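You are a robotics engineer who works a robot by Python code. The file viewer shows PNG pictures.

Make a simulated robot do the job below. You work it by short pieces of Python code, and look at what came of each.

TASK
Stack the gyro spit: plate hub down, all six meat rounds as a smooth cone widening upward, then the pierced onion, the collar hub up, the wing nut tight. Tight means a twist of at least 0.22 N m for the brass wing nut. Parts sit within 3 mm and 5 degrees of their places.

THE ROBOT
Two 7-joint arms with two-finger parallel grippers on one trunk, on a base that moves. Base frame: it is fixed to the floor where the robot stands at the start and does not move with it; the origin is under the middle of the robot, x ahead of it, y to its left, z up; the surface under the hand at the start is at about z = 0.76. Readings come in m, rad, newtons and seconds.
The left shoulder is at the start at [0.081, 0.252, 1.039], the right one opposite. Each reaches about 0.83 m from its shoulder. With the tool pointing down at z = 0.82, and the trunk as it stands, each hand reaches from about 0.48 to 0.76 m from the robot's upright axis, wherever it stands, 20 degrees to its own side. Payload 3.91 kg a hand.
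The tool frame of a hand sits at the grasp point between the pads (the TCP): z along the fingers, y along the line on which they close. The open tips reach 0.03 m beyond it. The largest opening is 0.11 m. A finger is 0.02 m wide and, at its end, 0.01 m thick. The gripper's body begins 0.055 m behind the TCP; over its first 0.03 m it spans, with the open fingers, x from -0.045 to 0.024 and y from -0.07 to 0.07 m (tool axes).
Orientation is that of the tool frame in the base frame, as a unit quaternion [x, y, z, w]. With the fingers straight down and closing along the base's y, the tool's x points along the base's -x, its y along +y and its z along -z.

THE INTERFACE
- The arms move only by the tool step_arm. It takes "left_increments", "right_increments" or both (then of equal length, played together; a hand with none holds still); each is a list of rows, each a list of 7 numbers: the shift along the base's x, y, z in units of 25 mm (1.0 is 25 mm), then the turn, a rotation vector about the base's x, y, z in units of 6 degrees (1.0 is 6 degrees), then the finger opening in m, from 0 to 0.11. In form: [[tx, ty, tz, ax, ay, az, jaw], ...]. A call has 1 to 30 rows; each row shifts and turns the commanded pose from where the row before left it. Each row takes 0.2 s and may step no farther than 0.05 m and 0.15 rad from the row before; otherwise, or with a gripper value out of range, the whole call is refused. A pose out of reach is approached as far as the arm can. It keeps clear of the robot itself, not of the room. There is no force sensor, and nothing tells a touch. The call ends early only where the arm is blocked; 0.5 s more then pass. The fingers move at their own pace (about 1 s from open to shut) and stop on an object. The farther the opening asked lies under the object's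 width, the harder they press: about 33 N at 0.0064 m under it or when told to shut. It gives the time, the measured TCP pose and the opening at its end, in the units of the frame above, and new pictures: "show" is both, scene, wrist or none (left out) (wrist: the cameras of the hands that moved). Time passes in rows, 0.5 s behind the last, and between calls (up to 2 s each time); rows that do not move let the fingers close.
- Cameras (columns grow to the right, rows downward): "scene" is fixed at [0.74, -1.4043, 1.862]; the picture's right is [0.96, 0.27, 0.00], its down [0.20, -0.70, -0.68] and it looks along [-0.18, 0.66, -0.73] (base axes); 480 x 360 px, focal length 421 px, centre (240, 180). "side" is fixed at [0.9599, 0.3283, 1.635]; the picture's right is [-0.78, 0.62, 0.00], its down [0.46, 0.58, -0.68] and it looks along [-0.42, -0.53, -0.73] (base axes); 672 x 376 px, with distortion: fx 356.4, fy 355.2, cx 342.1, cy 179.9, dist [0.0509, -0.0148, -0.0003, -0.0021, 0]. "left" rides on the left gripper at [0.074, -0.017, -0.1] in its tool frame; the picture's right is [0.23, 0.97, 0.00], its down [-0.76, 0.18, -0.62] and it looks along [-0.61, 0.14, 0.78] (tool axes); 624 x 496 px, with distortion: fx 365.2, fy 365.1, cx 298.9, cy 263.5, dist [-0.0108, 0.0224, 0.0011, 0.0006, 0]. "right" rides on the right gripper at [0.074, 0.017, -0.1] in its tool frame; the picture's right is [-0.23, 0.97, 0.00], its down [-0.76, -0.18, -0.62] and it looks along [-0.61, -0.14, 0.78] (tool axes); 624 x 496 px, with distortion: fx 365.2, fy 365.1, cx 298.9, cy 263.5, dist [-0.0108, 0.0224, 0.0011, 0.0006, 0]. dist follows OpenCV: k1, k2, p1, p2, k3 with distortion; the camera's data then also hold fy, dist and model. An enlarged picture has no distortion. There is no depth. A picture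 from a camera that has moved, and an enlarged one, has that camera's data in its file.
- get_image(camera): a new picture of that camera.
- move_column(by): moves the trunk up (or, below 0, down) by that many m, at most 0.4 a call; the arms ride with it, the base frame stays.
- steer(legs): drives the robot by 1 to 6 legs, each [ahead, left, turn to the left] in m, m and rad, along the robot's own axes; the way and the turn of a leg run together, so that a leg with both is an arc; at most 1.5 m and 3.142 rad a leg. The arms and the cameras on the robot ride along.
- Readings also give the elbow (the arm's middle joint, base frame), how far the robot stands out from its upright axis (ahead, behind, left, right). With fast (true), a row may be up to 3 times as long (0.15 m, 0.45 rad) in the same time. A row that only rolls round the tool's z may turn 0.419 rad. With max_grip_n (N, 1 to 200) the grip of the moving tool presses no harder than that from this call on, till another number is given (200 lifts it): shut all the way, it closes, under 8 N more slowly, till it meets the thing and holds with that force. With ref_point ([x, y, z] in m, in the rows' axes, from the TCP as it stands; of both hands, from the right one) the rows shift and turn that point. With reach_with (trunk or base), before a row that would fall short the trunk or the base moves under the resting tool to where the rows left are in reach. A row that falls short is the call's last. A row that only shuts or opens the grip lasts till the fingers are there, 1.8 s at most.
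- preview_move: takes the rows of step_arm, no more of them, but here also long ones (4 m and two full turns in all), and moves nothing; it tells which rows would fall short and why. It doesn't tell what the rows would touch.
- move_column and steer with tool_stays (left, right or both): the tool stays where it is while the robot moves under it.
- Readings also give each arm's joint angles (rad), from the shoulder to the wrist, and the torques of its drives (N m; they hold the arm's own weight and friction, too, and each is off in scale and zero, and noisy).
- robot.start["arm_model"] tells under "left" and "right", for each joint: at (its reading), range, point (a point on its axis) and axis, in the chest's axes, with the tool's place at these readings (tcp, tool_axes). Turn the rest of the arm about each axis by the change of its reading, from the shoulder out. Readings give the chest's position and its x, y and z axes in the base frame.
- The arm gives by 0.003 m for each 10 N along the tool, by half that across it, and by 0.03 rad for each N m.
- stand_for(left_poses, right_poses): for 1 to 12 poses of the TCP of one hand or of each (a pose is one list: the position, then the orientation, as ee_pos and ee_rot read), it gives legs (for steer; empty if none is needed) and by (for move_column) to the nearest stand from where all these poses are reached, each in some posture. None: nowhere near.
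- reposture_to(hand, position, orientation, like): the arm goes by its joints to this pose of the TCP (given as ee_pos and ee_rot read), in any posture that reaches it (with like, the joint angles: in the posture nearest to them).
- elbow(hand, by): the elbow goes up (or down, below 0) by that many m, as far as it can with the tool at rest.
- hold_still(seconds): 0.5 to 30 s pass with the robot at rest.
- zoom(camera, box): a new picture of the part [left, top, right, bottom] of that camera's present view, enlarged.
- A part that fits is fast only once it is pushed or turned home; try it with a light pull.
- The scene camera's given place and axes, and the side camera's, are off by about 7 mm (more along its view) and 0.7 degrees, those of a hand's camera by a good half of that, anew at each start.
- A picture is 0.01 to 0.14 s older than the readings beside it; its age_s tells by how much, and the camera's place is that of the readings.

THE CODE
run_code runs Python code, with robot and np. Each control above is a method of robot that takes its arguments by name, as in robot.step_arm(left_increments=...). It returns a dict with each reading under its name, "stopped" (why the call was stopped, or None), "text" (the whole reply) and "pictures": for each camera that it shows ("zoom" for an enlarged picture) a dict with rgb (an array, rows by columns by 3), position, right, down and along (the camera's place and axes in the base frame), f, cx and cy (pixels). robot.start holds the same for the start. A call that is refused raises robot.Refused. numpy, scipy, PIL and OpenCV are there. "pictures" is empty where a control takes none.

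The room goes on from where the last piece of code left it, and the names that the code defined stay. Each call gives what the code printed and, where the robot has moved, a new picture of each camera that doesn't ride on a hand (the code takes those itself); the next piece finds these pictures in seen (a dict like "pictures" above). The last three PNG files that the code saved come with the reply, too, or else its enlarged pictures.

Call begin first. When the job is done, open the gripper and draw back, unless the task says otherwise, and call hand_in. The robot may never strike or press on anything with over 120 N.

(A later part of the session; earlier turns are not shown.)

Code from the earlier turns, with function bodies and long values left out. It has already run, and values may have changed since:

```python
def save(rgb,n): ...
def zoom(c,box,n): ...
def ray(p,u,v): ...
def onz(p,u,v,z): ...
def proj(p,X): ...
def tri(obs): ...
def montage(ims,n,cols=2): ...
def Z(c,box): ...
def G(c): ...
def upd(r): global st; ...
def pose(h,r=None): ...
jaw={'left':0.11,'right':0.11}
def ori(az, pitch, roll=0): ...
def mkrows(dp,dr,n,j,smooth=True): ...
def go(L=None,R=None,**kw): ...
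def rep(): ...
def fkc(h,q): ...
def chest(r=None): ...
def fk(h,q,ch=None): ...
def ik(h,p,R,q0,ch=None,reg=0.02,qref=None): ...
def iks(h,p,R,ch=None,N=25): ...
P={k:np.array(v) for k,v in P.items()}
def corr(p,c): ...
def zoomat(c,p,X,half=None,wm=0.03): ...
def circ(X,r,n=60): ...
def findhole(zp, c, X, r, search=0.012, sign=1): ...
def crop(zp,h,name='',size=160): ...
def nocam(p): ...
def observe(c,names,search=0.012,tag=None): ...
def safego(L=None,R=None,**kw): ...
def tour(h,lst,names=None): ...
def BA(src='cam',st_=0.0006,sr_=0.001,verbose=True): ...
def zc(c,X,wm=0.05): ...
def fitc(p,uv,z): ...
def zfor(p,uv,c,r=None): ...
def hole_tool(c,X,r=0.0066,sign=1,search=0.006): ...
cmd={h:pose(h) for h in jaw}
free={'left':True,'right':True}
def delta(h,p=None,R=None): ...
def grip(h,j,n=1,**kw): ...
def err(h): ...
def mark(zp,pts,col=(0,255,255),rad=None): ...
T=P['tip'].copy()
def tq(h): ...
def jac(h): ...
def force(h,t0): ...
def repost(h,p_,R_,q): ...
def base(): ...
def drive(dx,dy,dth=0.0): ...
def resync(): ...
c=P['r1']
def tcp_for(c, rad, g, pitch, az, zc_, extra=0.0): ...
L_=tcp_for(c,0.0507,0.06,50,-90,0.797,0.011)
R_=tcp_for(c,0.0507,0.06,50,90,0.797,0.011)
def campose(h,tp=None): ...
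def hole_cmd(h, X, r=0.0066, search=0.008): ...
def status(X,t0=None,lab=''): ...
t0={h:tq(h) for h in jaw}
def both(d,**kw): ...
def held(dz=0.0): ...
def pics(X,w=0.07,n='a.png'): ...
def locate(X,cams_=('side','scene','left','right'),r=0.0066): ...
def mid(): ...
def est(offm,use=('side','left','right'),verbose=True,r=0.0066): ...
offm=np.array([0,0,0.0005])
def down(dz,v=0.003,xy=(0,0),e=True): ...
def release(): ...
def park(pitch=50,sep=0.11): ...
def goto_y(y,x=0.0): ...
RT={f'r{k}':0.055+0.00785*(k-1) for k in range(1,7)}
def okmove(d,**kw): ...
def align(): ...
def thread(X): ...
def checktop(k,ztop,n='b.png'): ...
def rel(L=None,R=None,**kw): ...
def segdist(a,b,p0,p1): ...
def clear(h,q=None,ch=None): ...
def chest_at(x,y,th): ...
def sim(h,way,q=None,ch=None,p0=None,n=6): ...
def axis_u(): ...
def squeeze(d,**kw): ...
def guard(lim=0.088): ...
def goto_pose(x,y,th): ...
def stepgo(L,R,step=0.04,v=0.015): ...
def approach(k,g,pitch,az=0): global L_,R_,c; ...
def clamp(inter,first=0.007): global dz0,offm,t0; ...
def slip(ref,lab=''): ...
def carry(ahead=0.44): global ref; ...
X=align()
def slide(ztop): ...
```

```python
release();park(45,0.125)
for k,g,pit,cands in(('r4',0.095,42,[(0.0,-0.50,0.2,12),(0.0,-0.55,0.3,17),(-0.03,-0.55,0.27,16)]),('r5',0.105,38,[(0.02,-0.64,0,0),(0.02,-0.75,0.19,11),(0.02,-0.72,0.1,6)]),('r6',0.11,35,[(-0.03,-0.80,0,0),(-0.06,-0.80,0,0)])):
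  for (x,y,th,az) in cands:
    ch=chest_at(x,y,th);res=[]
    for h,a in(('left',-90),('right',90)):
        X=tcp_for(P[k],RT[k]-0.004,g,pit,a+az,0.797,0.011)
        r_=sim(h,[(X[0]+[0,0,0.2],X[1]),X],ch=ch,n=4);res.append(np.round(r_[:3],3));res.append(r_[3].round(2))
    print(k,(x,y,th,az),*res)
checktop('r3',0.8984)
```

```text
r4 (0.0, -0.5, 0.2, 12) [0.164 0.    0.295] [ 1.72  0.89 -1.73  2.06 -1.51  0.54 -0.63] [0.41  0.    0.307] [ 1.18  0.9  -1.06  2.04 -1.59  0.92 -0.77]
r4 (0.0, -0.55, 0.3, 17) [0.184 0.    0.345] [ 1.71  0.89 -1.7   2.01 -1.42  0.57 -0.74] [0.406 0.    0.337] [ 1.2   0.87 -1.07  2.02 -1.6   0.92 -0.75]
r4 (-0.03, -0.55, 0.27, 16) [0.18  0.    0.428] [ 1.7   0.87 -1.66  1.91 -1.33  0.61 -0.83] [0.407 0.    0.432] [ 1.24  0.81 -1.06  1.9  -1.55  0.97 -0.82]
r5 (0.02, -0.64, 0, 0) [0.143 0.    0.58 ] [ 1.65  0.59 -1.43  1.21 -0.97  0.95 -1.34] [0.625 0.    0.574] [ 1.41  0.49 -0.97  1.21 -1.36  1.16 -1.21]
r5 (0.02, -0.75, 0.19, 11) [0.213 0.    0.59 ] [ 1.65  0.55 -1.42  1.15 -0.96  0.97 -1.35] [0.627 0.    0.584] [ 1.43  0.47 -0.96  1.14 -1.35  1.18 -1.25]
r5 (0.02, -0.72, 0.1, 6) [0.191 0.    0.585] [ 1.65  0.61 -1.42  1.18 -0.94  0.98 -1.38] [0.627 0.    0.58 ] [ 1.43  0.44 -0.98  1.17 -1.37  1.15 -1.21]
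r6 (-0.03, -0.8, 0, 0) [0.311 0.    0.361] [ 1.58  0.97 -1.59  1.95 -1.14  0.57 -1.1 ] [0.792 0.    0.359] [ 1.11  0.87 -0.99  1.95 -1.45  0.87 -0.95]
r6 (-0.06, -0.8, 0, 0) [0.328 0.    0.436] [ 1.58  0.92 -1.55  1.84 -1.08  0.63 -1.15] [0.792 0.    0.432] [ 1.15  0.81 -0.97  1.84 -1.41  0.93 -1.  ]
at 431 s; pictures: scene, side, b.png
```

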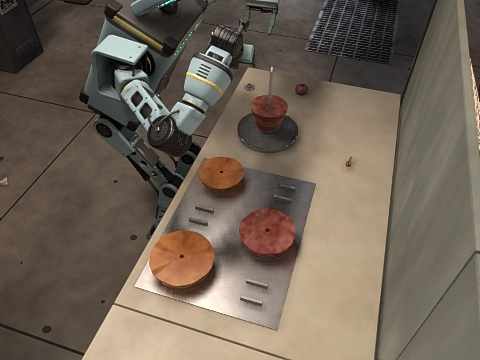

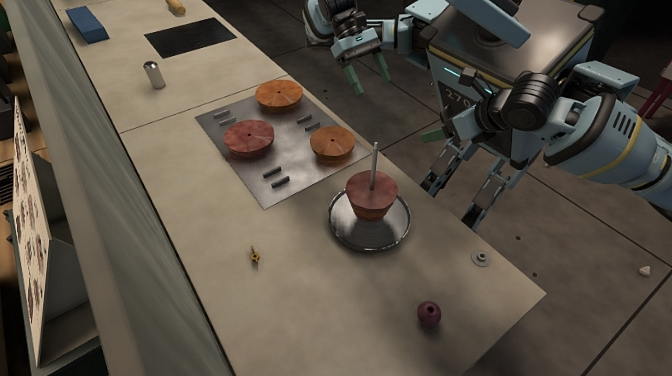

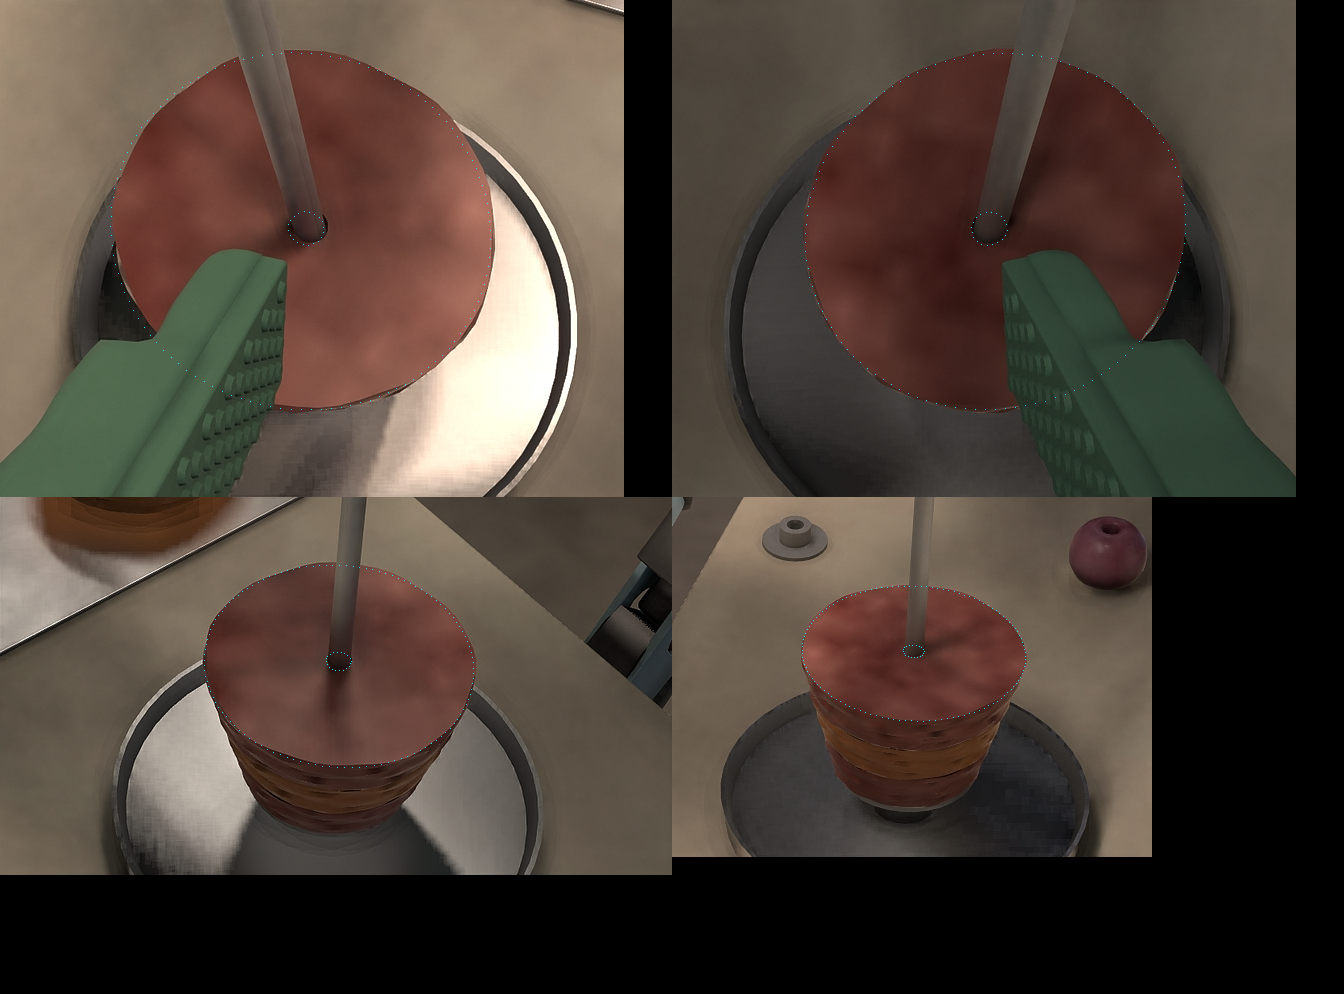

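```python
goto_pose(-0.03,-0.55,0.27);print(guard())
approach('r4',0.095,43,16);print(clear('left'));pics(c,0.12)
```

```text
base [-0.0263 -0.5475  0.006 ] (array([-0.5,  0.2, -0.8]), array([ 0.17, -0.05, -0.13])) (array([ 0.5, -0.2,  0.1]), array([-0.33,  0.1 ,  0.13]))
base [-0.0279 -0.5501  0.274 ] (array([ 0.6, -0.2,  1. ]), array([ 0.13,  0.01, -0.09])) (array([-0.6,  0.2,  2.6]), array([-0.49,  0.03,  0.09]))
[0.301 0.605]
clear [0.183 0.535]
clear [0.182 0.535]
left [-0.6  2.   0.1] 1.0
right [ 0.5 -1.9  0.1] 1.0
clear [0.18  0.536]
(array([ 0.2, -0.7,  1. ]), array([-0.02,  0.24,  0.15])) (array([0.8, 1.1, 0.8]), array([-0.04,  0.  , -0.1 ]))
left [ 0.3781 -0.3419  0.8114] z [ 0.2   -0.703 -0.683] x [ 0.194 -0.655  0.731] gap 0.0945 q [1.712, 0.85, -1.663, 1.92, -1.368, 0.627, -0.771] tq [15.78, 3.22, 10.59, 0.25, 0.22, -0.44, 0.07] el [0.1272, -0.0017, 1.026]
right [ 0.4325 -0.5266  0.8111] z [-0.2    0.703 -0.683] x [-0.186  0.657  0.731] gap 0.095 q [1.239, 0.817, -1.052, 1.916, -1.571, 0.983, -0.796] tq [11.7, 2.82, 7.13, 3.77, 0.3, -0.49, 0.02] el [0.3383, -0.9397, 0.9407]
t 453.1 base [-0.0279, -0.5501, 0.274] chest [0.0207, -0.534, 1.1245] [0.51, 0.298, 0.55, 0.554]
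[0.396  0.1804 0.1804]
at 453 s; pictures: scene, side, a.png
```

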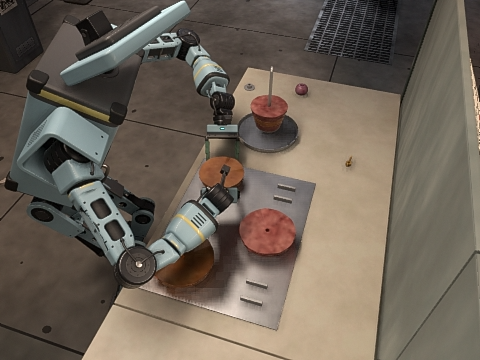

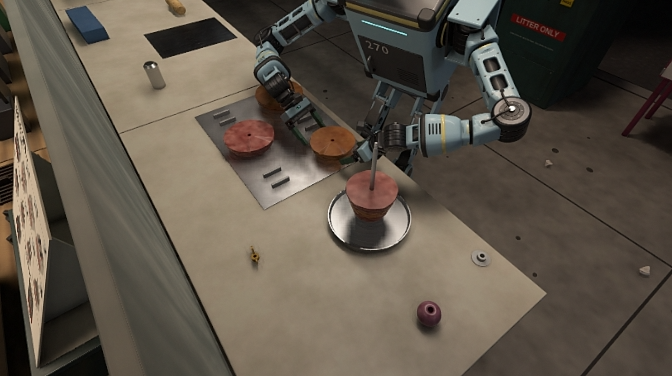

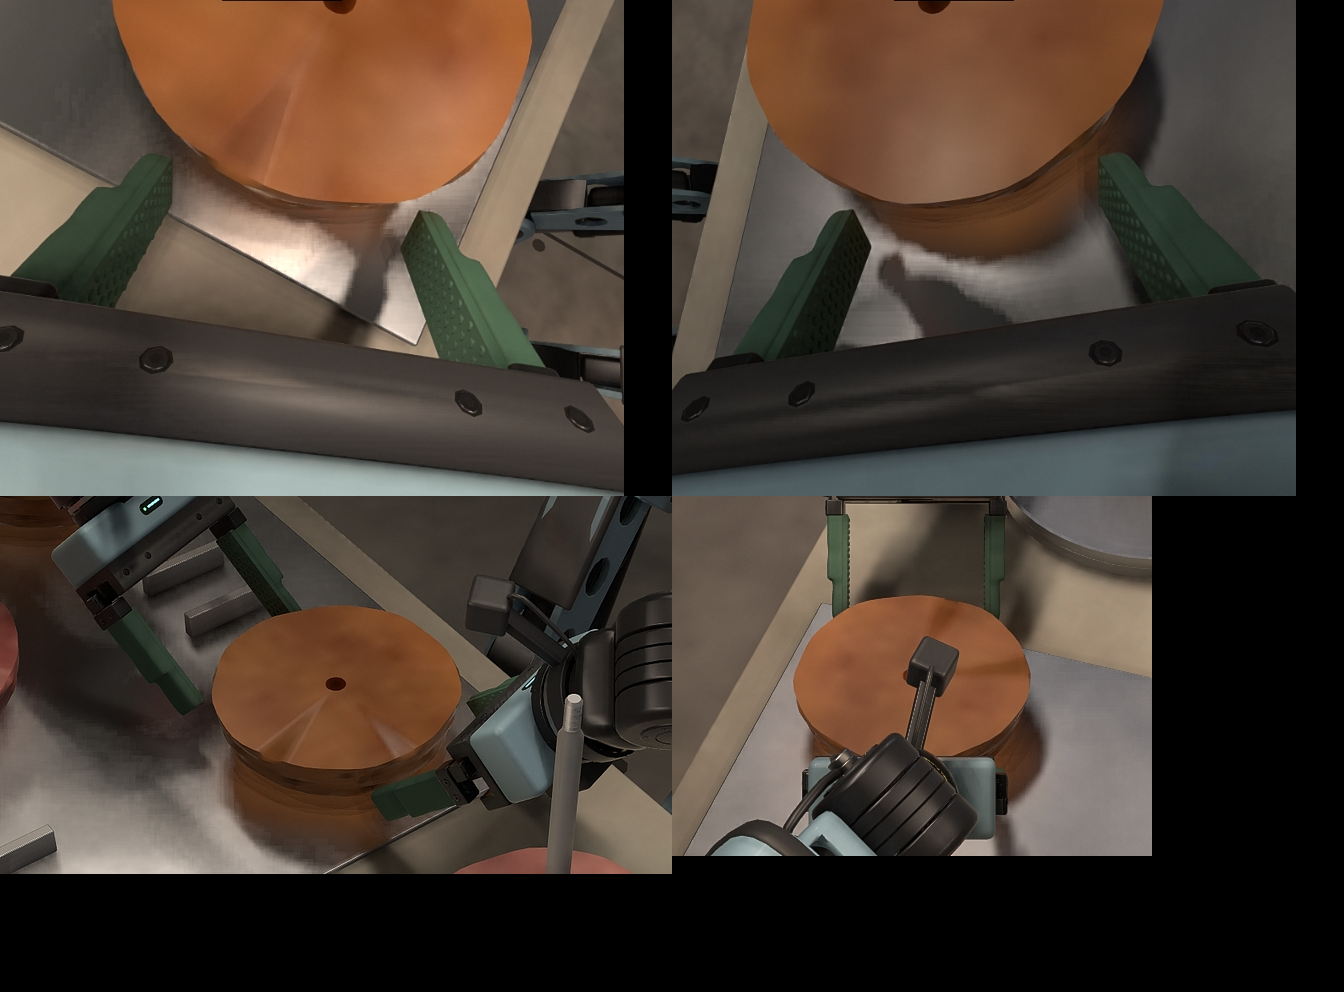

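```python
clamp(0.0075);print(guard());pics(held(),0.1)
```

```text
4 | l hole-tcp [ 24.5 -86.1   2.7] r13.03 err [-0.7 -0.8 -0.8] F [-0. -0. -0.] g0.0945 | r hole-tcp [-24.4  85.7   2.8] r13.23 err [-1.1  0.6  2. ] F [-0. -0. -0.] g0.095
-1 | l hole-tcp [ 24.3 -82.9   2.7] r13.02 err [ 1.   2.2 -0.8] F [-4.6  5.7  0.3] g0.0952 | r hole-tcp [-23.9  83.1   2.8] r13.11 err [ 0.7 -1.4  0.1] F [ 1.6 -3.1 -1.8] g0.0952
-4 | l hole-tcp [ 24.1 -83.8   2.7] r13.15 err [ 1.7  3.3 -1.5] F [-5.8 10.3 -2.5] g0.0952 | r hole-tcp [-24.1  84.2   2.8] r13.28 err [ 1.9 -1.9 -2.1] F [ 2.7 -8.2 -2.1] g0.0955
-7.5 | l hole-tcp [ 24.5 -89.2   2.7] r14.01 err [-0.2  2.9 -0.9] F [-6.4 12.6 -2.3] g0.0954 | r hole-tcp [-26.4  88.9   2.8] r13.95 err [ 2.6 -4.5 -0.6] F [  3.1 -10.4  -3. ] g0.0957
offm [0.     0.     0.0041] dz0 0.00024999999999997247 mid-c [ 0.0016  0.     -0.0041]
up | l hole-tcp [ 25.1 -94.6  -0. ] r14.47 err [ 1.   3.8 -2.5] F [-5.2 12.1 -3.7] g0.0954 | r hole-tcp [-30.4  88.5   0. ] r11.14 err [ 2.6 -3.6 -0. ] F [  2.8 -10.4  -3. ] g0.0957
up | l hole-tcp [ 25.3 -94.2  -0. ] r14.68 err [ 0.5  3.7 -2.9] F [-4.8 10.8 -3.1] g0.0953 | r hole-tcp [-28.8  93.3   0. ] r14.59 err [ 2.3 -3.7 -1.4] F [ 2.2 -8.2 -3.5] g0.0957
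[0.185 0.52 ]
at 460 s; pictures: scene, side, a.png
```

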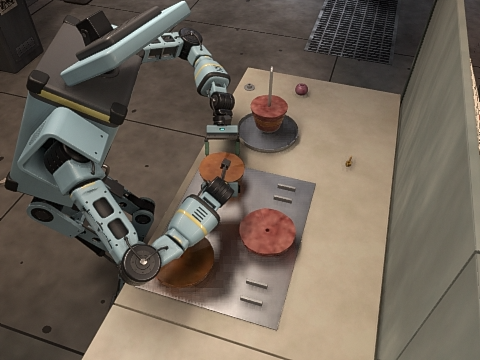

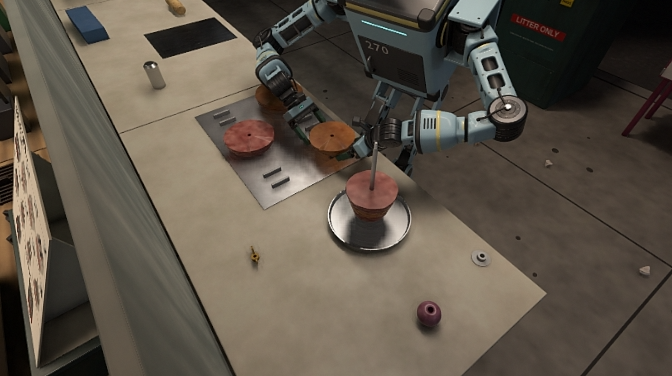

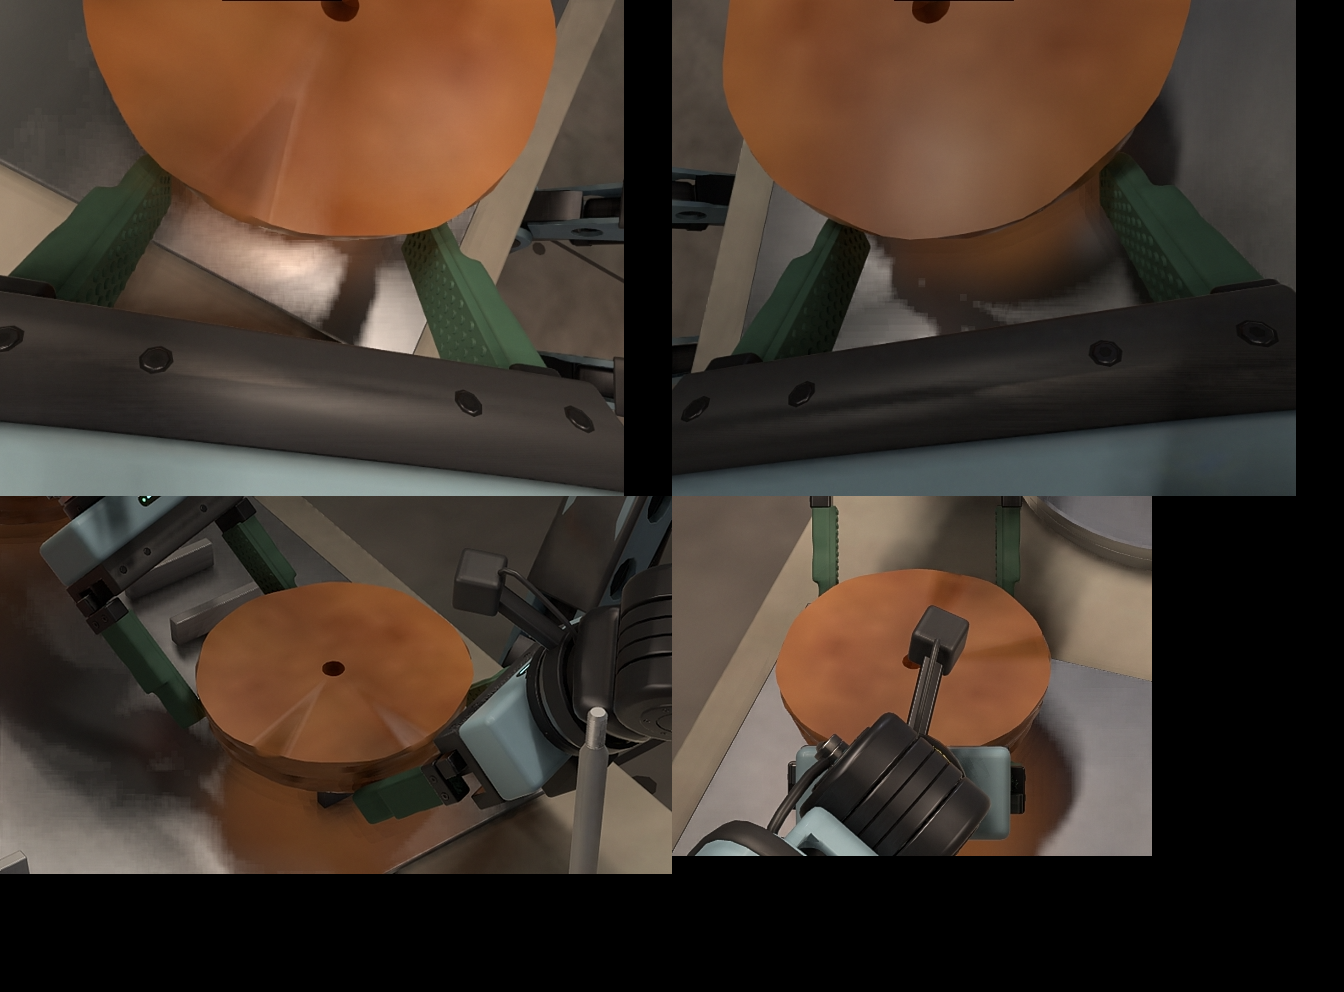

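```python
both([0,0,-0.012],v=0.002);status(c,t0,'down')
for i in range(3):
    both([0,0,-0.002],n=2);status(c,t0,'down')
squeeze(-0.008,n=8);squeeze(-0.0105,n=4)
for h in jaw: free[h]=True
for cam in('side','scene'):
    zp,hh=hole_tool(cam,P['r4']);print(cam,((onz(corr(zp,cam),*hh['uv'],0.8132)-P['r4'])*1000).round(1),hh['inl'])
both([0,0,0.03],v=0.006);rep();pics(c,0.1)
```

```text
down | l hole-tcp [ 24.9 -91.6   2.7] r14.33 err [-0.2  2.6 -3. ] F [-6.5 11.5 -1.8] g0.0953 | r hole-tcp [-27.6  90.8   2.8] r14.43 err [ 2.3 -3.8 -1.1] F [ 2.7 -9.5 -2.3] g0.0956
down | l hole-tcp [ 24.5 -89.8   4.7] r14.11 err [ 1.   4.5 -2.8] F [-8.  13.4 -2. ] g0.0954 | r hole-tcp [-26.6  88.9   4.8] r14.12 err [ 2.2 -3.2 -1.8] F [ 3.4 -9.9 -2.7] g0.0957
down | l hole-tcp [ 24.2 -87.6   6.7] r13.85 err [-0.4  3.1 -2.2] F [-7.2 13.7 -1.4] g0.0954 | r hole-tcp [-25.9  87.2   6.8] r14.06 err [ 1.3 -4.2 -0.1] F [  3.  -10.7  -2.5] g0.0957
down | l hole-tcp [ 23.8 -85.5   8.7] r13.65 err [ 1.   4.  -1.3] F [-6.3 12.1 -3.2] g0.0954 | r hole-tcp [-25.1  85.6   8.8] r13.76 err [ 1.1 -3.9 -3. ] F [  3.3 -10.5  -2.4] g0.0957
side [ 0.9 -0.1  0.1] 0.8666666666666667
scene [ 5.5 -4.2  0.1] 0.3333333333333333
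left [ 0.3795 -0.3421  0.8335] z [ 0.203 -0.704 -0.68 ] x [ 0.186 -0.654  0.733] gap 0.0944 q [1.754, 0.864, -1.648, 1.962, -1.368, 0.653, -0.728] tq [16.03, 3.34, 10.94, 0.06, 0.25, -0.55, 0.01] el [0.1226, 0.0003, 1.0353]
right [ 0.4311 -0.5267  0.8347] z [-0.202  0.701 -0.684] x [-0.186  0.659  0.729] gap 0.0951 q [1.269, 0.826, -1.026, 1.957, -1.56, 1.019, -0.745] tq [12.28, 3.44, 7.29, 3.71, 0.31, -0.41, 0.03] el [0.3428, -0.9418, 0.9496]
t 469.2 base [-0.0279, -0.5501, 0.274] chest [0.0207, -0.534, 1.1228] [0.51, 0.299, 0.553, 0.556]
at 469 s; pictures: scene, side, a.png
```

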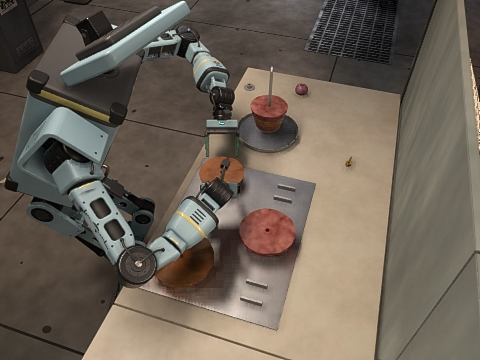

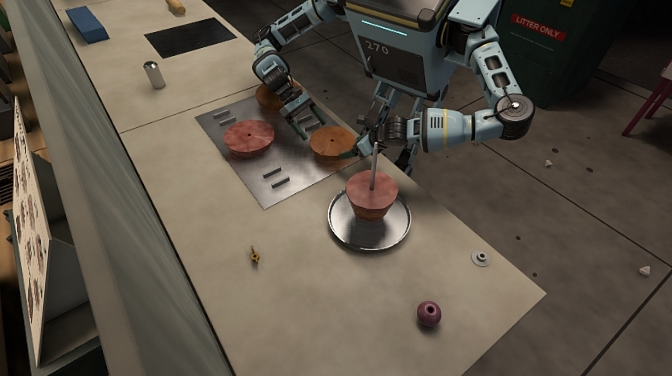

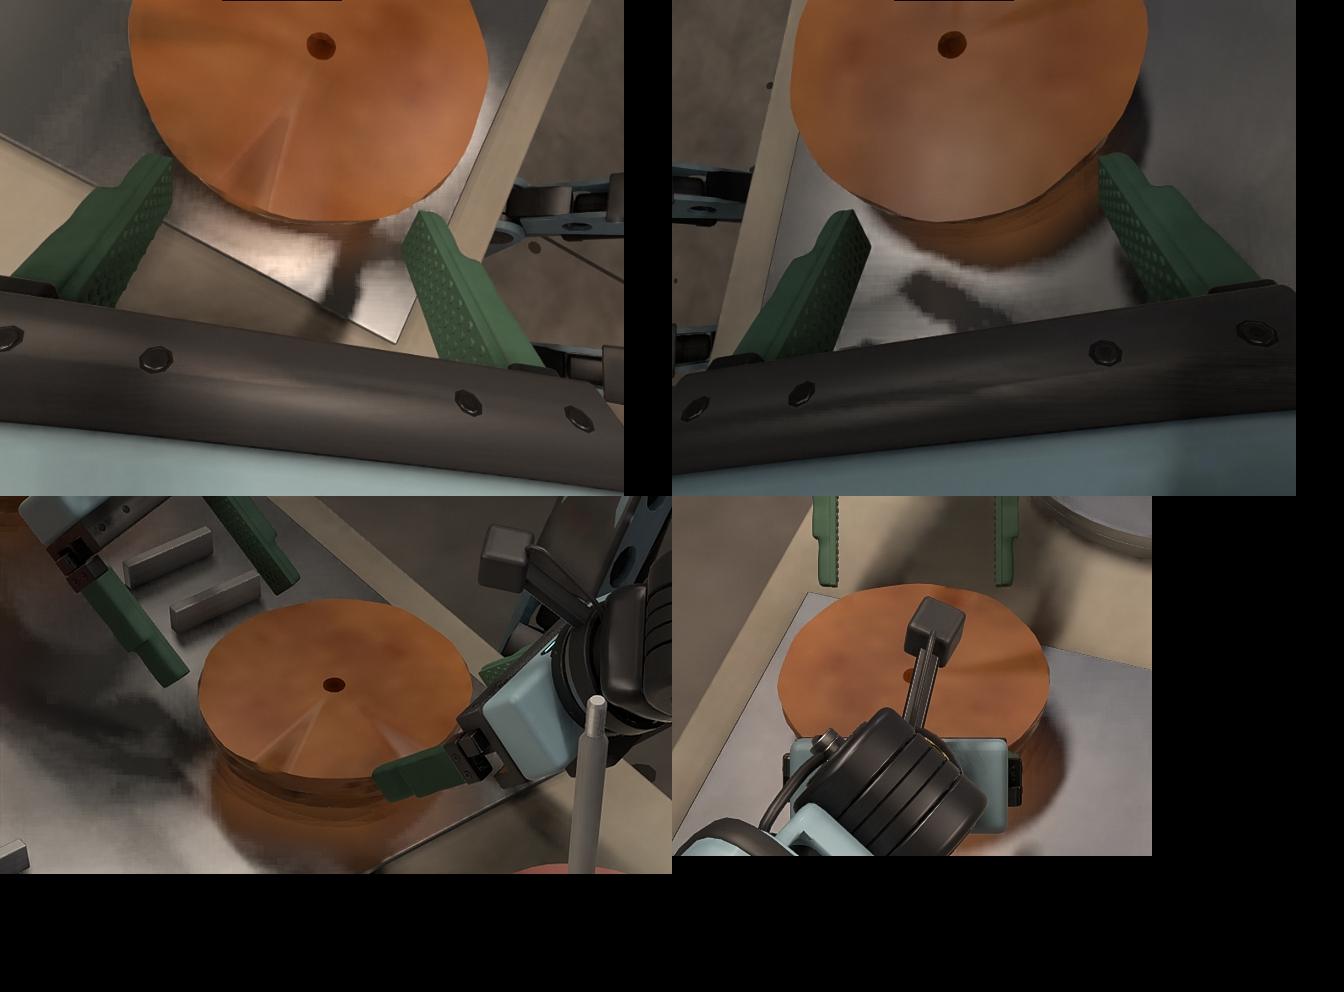

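```python
P['r4']=P['r4']+[0.0006,0,0]
def approach2(k,g,pitch,az,zc_,hi=True):
    global c,L_,R_
    c=P[k];rad=RT[k]-0.25*(0.8132-zc_);grip('both',g)
    L_=tcp_for(c,rad,g,pitch,-90+az,zc_,0.011);R_=tcp_for(c,rad,g,pitch,90+az,zc_,0.011)
    up=lambda X,d:(X[0]+[0,0,d],X[1])
    if hi: stepgo(up(L_,0.15),up(R_,0.15))
    stepgo(up(L_,0.04),up(R_,0.04),0.03,0.01)
    for h in jaw:
        zp,hh=hole_tool(h,c,search=0.01);q=corr(zp,h);e=onz(q,*hh['uv'],0.8132)-c;print(h,(e*1000).round(1),hh['inl'])
        if np.linalg.norm(e)>0.004: raise RuntimeError('round not where expected')
    stepgo(L_,R_,0.02,0.005)
    print(err('left'),err('right'))
def stat2(lab):
    u=axis_u();s=lab;X=held(0.8132-zg);Fs=[]
    for h in jaw:
        Xh,hh,q=hole_cmd(h,X);F=force(h,t0[h]);Fs.append(F)
        s+=f" | {h[0]} d {np.linalg.norm((Xh-cmd[h][0])[:2])*1000:.1f} r {hh['r']*2000:.2f} inl {hh['inl']:.2f}" if Xh is not None else ' | none'
        s+=f" Fu {F@u:.1f} Fz {F[2]:.1f} eu {err(h)[0]@u:.1f} ez {err(h)[0][2]}"
    print(s)
def clamp2(steps):
    global t0,zg,M_,D_
    free['left']=free['right']=False;zg=held()[2]
    squeeze(0.007,n=4);t0={h:tq(h) for h in jaw};stat2('4');tot=0.004;M_=[];D_=[]
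    for d in steps:
        squeeze(d,n=3);tot-=d;stat2(f'{tot*1000:.1f}');M_.append(mid());D_.append(pose('left')[0][2]-pose('right')[0][2])
approach2('r4',0.085,46,16,0.802,hi=False)
clamp2([0.0035,0.0015,0.0015,0.001]);pics(c,0.1)
```

```text
clear [0.182 0.534]
left [0.3 0.1 0.1] 1.0
right [ 0.7 -0.5  0.1] 1.0
clear [0.181 0.533]
(array([0.2, 0.2, 0.4]), array([-0.02, -0.09,  0.  ])) (array([ 0.1, -0.8, -0.3]), array([-0.16, -0.12,  0.28]))
4 | none Fu 0.0 Fz -0.0 eu -1.5 ez 0.8 | none Fu 0.0 Fz -0.0 eu 0.6 ez -0.2
0.5 | l d 91.5 r 13.12 inl 0.78 Fu 0.3 Fz 0.4 eu -1.0 ez -0.0 | r d 92.0 r 13.21 inl 0.75 Fu -0.4 Fz 0.2 eu -1.2 ez 1.2
-1.0 | l d 90.2 r 13.13 inl 0.87 Fu 0.0 Fz 0.3 eu 0.6 ez -0.4 | r d 90.7 r 13.14 inl 0.87 Fu -1.7 Fz 0.4 eu -0.7 ez -0.3
-2.5 | l d 90.1 r 13.11 inl 0.92 Fu 2.6 Fz 0.2 eu 1.7 ez -0.6 | r d 90.2 r 13.13 inl 1.00 Fu -2.9 Fz -0.1 eu -1.7 ez -0.6
-3.5 | l d 90.4 r 13.13 inl 0.87 Fu 6.8 Fz -2.5 eu 1.7 ez 0.1 | r d 90.5 r 13.10 inl 0.90 Fu -5.1 Fz -1.3 eu -2.4 ez -1.0
at 480 s; pictures: scene, side, a.png
```

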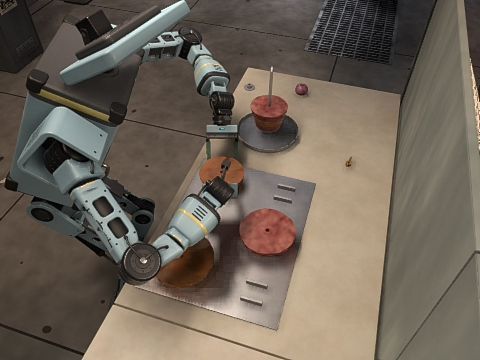

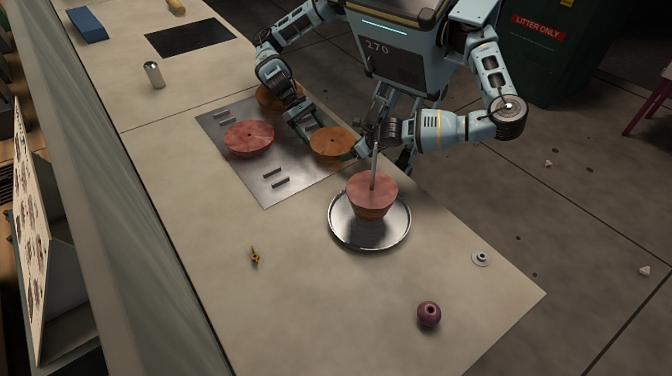

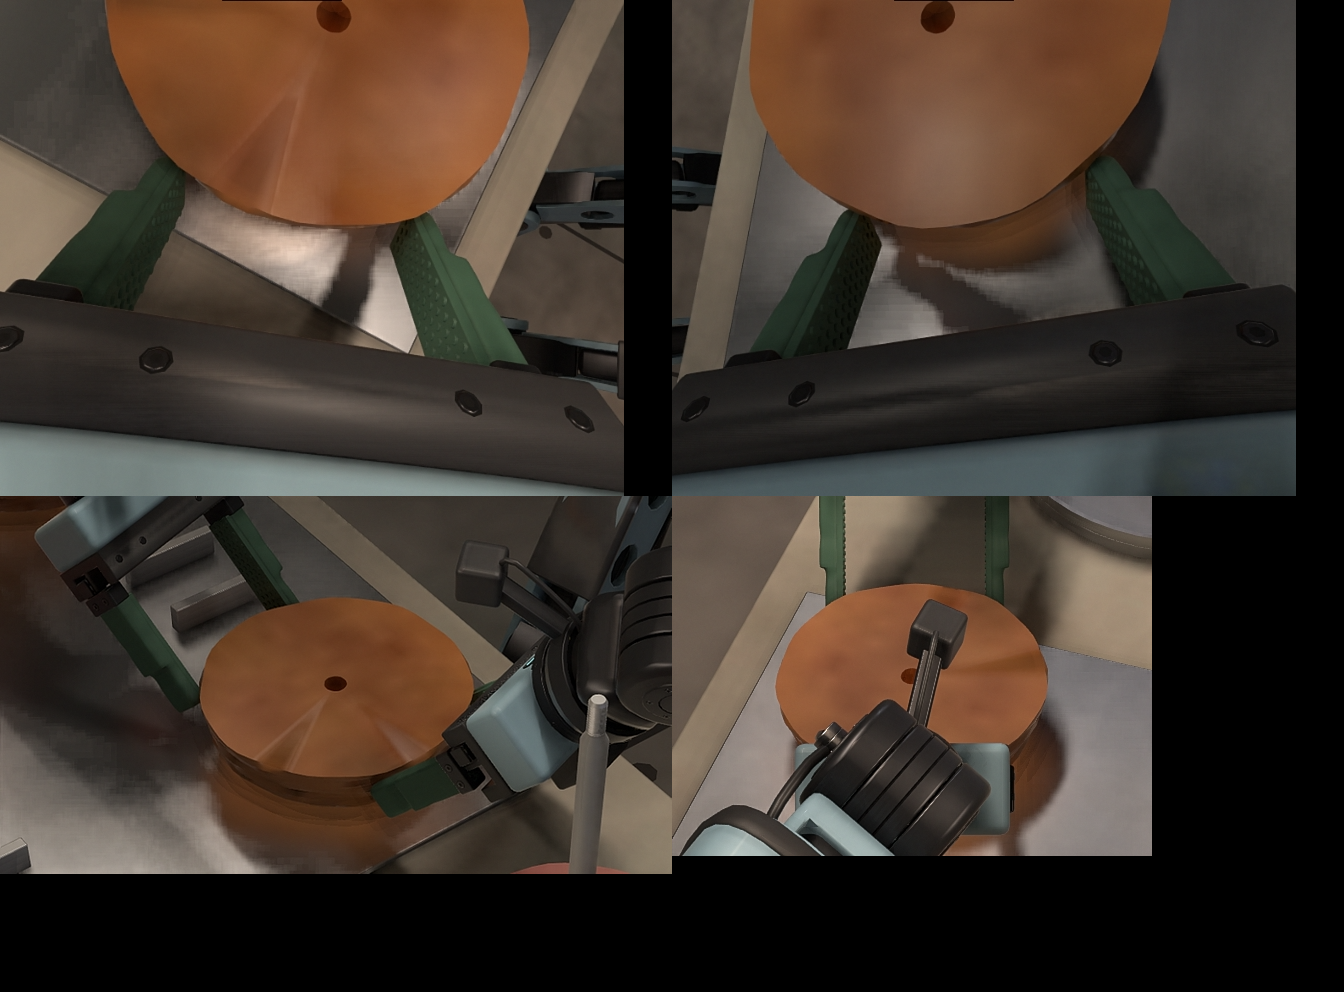

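```python
def more(steps):
    for d in steps: squeeze(d,n=3);stat2(f'+{d*1000}')
more([0.001,0.001,0.0008])
for dz in (0.004,0.008):
    both([0,0,dz],v=0.002);stat2('up')
pics(held(),0.1)
```

```text
+1.0 | l d 90.4 r 13.05 inl 0.85 Fu 10.8 Fz -1.9 eu 2.2 ez 0.1 | r d 90.5 r 13.09 inl 0.90 Fu -7.6 Fz -2.3 eu -3.6 ez -1.1
+1.0 | l d 90.6 r 13.05 inl 0.83 Fu 10.8 Fz -1.9 eu 3.2 ez -0.1 | r d 91.3 r 13.14 inl 0.85 Fu -8.7 Fz -2.1 eu -3.3 ez -2.5
+0.8 | l d 90.8 r 13.05 inl 0.82 Fu 13.2 Fz -3.5 eu 4.0 ez -0.1 | r d 91.4 r 13.20 inl 0.83 Fu -11.2 Fz -3.2 eu -3.8 ez -2.2
up | l d 91.1 r 13.08 inl 0.78 Fu 16.1 Fz -3.3 eu 4.1 ez -1.7 | r d 91.2 r 13.25 inl 0.83 Fu -11.3 Fz -4.1 eu -3.6 ez -1.6
up | l d 91.4 r 13.06 inl 0.77 Fu 14.8 Fz -3.3 eu 4.5 ez -2.6 | r d 90.8 r 13.09 inl 0.87 Fu -11.1 Fz -3.2 eu -2.9 ez -2.5
at 485 s; pictures: scene, side, a.png
```

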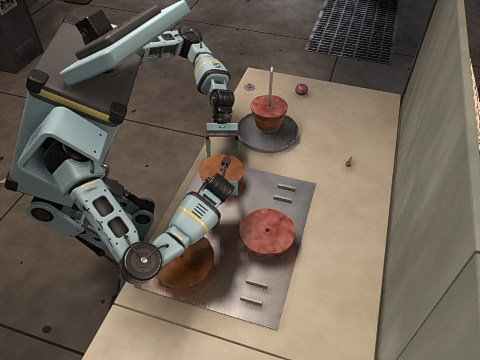

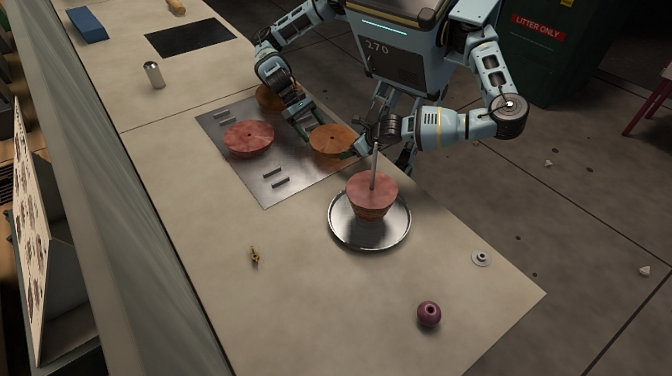

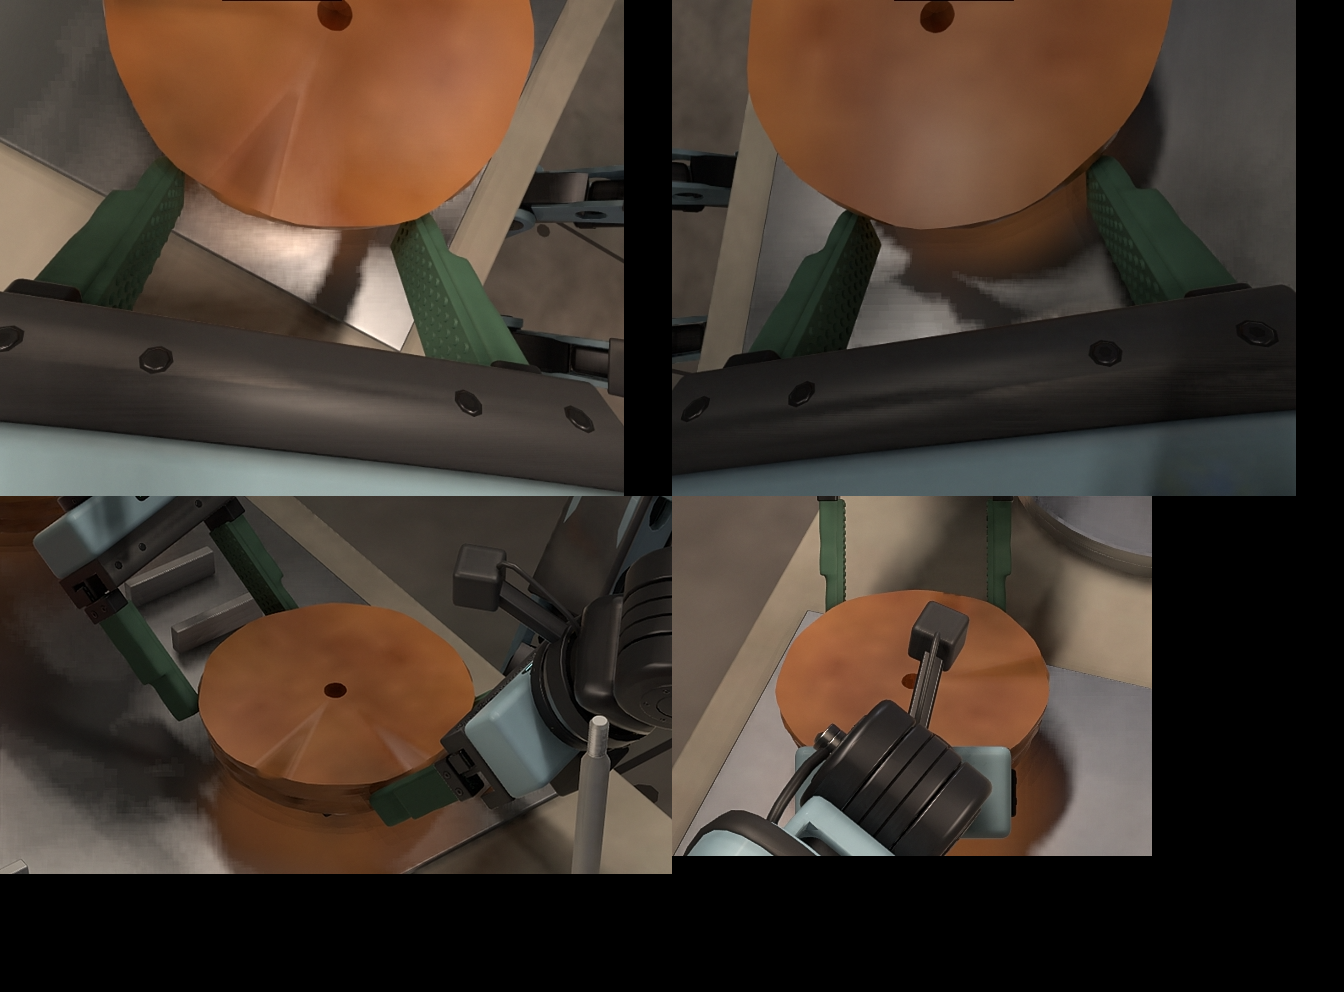

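```python
def setoff(rise):
    global offm,dz0
    offm=np.array([0,0,0.8132-np.mean(M_,0)[2]+rise]);dz0=np.mean(D_);print(offm,dz0)
def slip(ref,lab=''):
    out=[]
    for h in jaw:
        Xh,hh,q=hole_cmd(h,held(offm[2]));out.append(np.linalg.norm((Xh-cmd[h][0])[:2]) if Xh is not None and hh['inl']>0.55 else np.nan)
    out=np.array(out)
    if ref is not None:
        print(lab,'slip mm',((out-ref)*1000).round(1),'err',err('left')[0],err('right')[0],'clear',guard())
        if np.all(np.isnan(out)) or np.nanmax(np.abs(out-ref))>0.003: raise RuntimeError('slip')
    return out
def carry(ahead=0.44):
    global ref
    ref=slip(None);b=base();goal=np.array([b[0]+ahead*np.cos(b[2]),b[1]+ahead*np.sin(b[2]),1.127-offm[2]])
    okmove([0,0,0.05],v=0.008);slip(ref,'a')
    for k in (1/3,1/2,1):
        okmove((goal-held())*k,v=0.01);slip(ref,'b')
    if abs(b[2])>0.1: drive(0,0,-b[2]);slip(ref,'turn')
    goto_y(base()[1]+T[1]-held()[1],0.005);slip(ref,'d')
    d=T-mid();d[2]=0;okmove(d,v=0.01);slip(ref,'e')
setoff(0.0012);carry();X=align();pics(held(-0.02),0.09)
```

```text
[ 0.      0.     -0.0021] 5.000000000002225e-05
a slip mm [-0.3  0.3] err [-0.4  4.5 -2.7] [ 2.5 -3.2 -3.7] clear [0.184 0.517]
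b slip mm [-0.2  nan] err [-0.4  3.7 -2.4] [ 3.4 -3.9 -3.2] clear [0.189 0.52 ]
b slip mm [-0.1  0. ] err [-0.8  2.  -3. ] [ 2.1 -4.9 -1.6] clear [0.22  0.529]
b slip mm [-0.3  nan] err [-0.5  2.6 -2.6] [ 2.5 -4.6 -2.6] clear [0.274 0.553]
base [-0.0275 -0.5467 -0.009 ] (array([-0.3,  4.1, -3.9]), array([ 0.68, -0.04,  0.06])) (array([ 0.3, -4.1, -2.5]), array([-0.73,  0.18, -0.06]))
turn slip mm [-0.2  nan] err [-0.3  4.1 -3.9] [ 0.3 -4.1 -2.5] clear [0.226 0.683]
base [ 0.0024 -0.1219 -0.005 ] (array([-0.4,  4.5, -3. ]), array([ 0.71, -0.01,  0.  ])) (array([ 0.4, -4.5, -2.6]), array([-0.8,  0.2, -0. ]))
d slip mm [-0.3  nan] err [-0.4  4.5 -3. ] [ 0.4 -4.5 -2.6] clear [0.301 0.3  ]
e slip mm [-0.3  0.2] err [ 2.   4.6 -2.7] [ 0.1 -3.5 -2.4] clear [0.296 0.295]
  tcp [ 1.1  0.6 58.8] side [ 0.6 -0. ] left [1.1 0.2] right [1.2 0.3] => [ 1.   0.4 59. ] dzLR -0.2 sep 177.2
  tcp [-0.  -0.2 45.9] side [-0.4 -0.7] left [-0.1  0.1] right [ 2.2 -0.6] => [ 0.2 -0.2 46.1] dzLR 0.0 sep 176.2
  tcp [ 0.3  0.5 41.4] side [-0.5 -1. ] left [0.3 0.2] right [0.8 0. ] => [ 0.3  0.  41.9] dzLR -0.4 sep 176.7
  tcp [ 0.3  0.1 36.8] side [-0.9 -0.8] left [-0.3 -0.4] right [-0.1 -0.9] => [-0.2 -0.3 37.1] dzLR 0.1 sep 176.4
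at 519 s; pictures: scene, side, a.png
```

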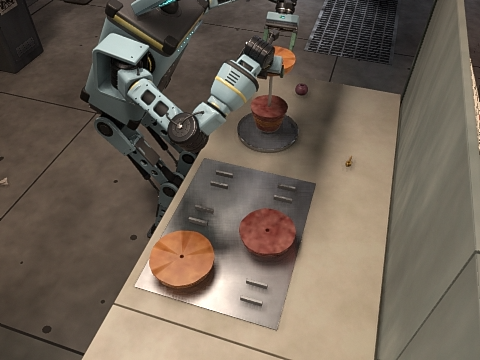

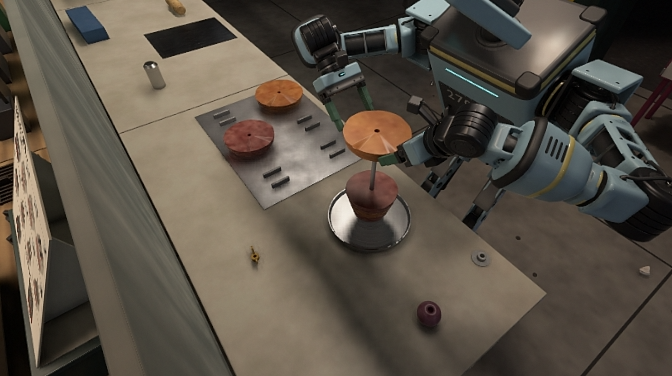

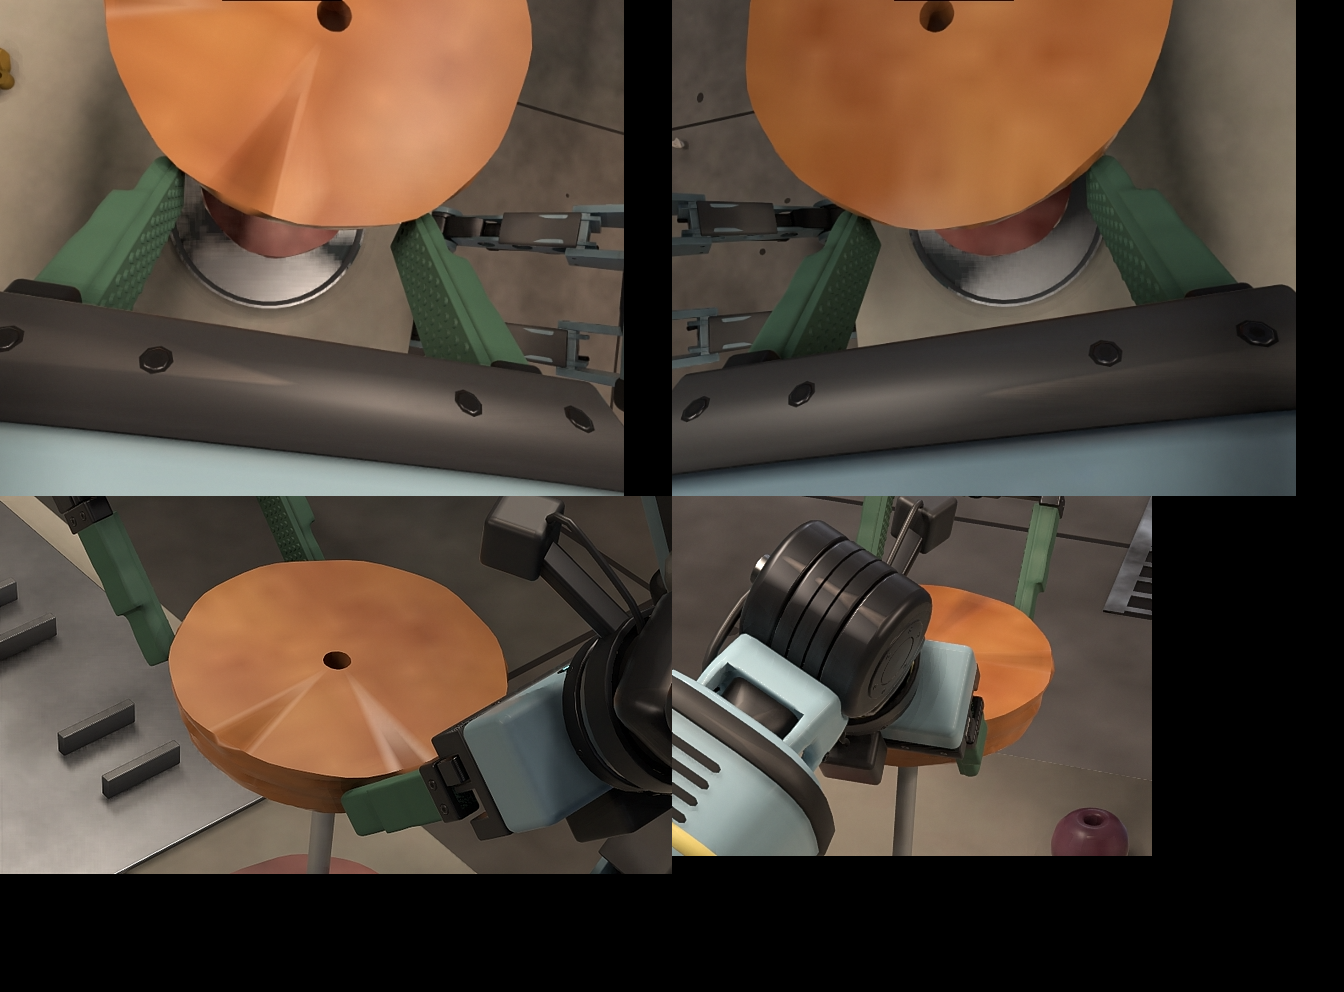

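```python
def thread(X):
    e0=mid()[2]-held()[2]
    for dz in (0.005,0.005,0.007,0.007,0.006,0.006):
        d=(T-X)[:2]*0.4;r=down(dz,xy=d);X=est(offm)
        if (mid()[2]-held()[2])-e0>0.003: raise RuntimeError('halt')
        slip(ref,'  ')
thread(X);down(0.012,v=0.004);down(0.02,v=0.005);pics(held(-0.02),0.09)
```

```text
z 1.1029 dF [-0.1  1.  -0.3] err [ 0.7  3.2 -3.7] [ 0.6 -3.8 -1.9]
  tcp [-0.4 -0.3 32.5] side [-0.9 -0.7] left [-0.6 -0.7] right [-0.6 -0.6] => [-0.6 -0.5 32.7] dzLR -1.3 sep 176.1
   slip mm [-0.1 -0. ] err [ 0.7  3.2 -3.7] [ 0.6 -3.8 -1.9] clear [0.279 0.278]
z 1.0979 dF [ 0.7 -2.1 -0.9] err [ 0.4  4.7 -1.3] [ 1.7 -2.8 -3.2]
  tcp [ 0.2  1.1 28. ] side [0.3 0.7] left [0.3 0.7] right [1.3 0.3] => [ 0.4  0.8 28.1] dzLR 2.4 sep 176.7
   slip mm [-0.1 -0. ] err [ 0.4  4.7 -1.3] [ 1.7 -2.8 -3.2] clear [0.276 0.275]
z 1.0909 dF [ 0.2  0.3 -0.1] err [ 0.8  4.3 -3.5] [ 1.5 -2.9 -2.7]
  tcp [ 0.2  0.5 20.2] side [-0.8 -1. ] left [-0.1 -1.7] right [0.4 0.4] => [ 0.1 -0.1 20.9] dzLR -0.3 sep 176.3
   slip mm [ 0.1 -0.2] err [ 0.8  4.3 -3.5] [ 1.5 -2.9 -2.7] clear [0.271 0.271]
z 1.0839 dF [0.  1.5 1. ] err [ 1.3  3.8 -3.9] [ 3.6 -3.8 -4. ]
  tcp [ 1.4 -0.1 12.3] side [-0.9 -1.2] left [-0.5 -2.4] right [0.7 0.2] => [ 0.4 -0.4 13.2] dzLR 0.6 sep 176.8
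   slip mm [ 0.1 -0.1] err [ 1.3  3.8 -3.9] [ 3.6 -3.8 -4. ] clear [0.267 0.267]
z 1.0779 dF [0.1 0.6 0.5] err [ 1.8  4.  -3.2] [ 1.7 -4.9 -2.7]
  tcp [ 0.6 -0.4  7.3] side [-0.6 -0.8] left no right no => [ 0.1 -0.4  7.7] dzLR 0.0 sep 178.0
   slip mm [-0.2  0.1] err [ 1.8  4.  -3.2] [ 1.7 -4.9 -2.7] clear [0.265 0.263]
z 1.0719 dF [0.1 0.  0. ] err [ 1.1  4.4 -4.5] [ 1.6 -3.8 -2.5]
  tcp [0.1 0.5 0.8] side [-1.4 -1.5] left [-0.7 -1.2] right [-0.3  1.7] => [-0.2 -0.1  1.8] dzLR -1.5 sep 177.4
   slip mm [-0.1  0.5] err [ 1.1  4.4 -4.5] [ 1.6 -3.8 -2.5] clear [0.261 0.26 ]
z 1.0599 dF [ 1.2 -1.  -2.1] err [ 0.3  4.  -2.6] [ 1.8 -3.6 -2.6]
z 1.0399 dF [ 0.6 -0.2  1. ] err [ 2.1  3.7 -4. ] [ 1.7 -4.  -2.8]
at 529 s; pictures: scene, side, a.png
```

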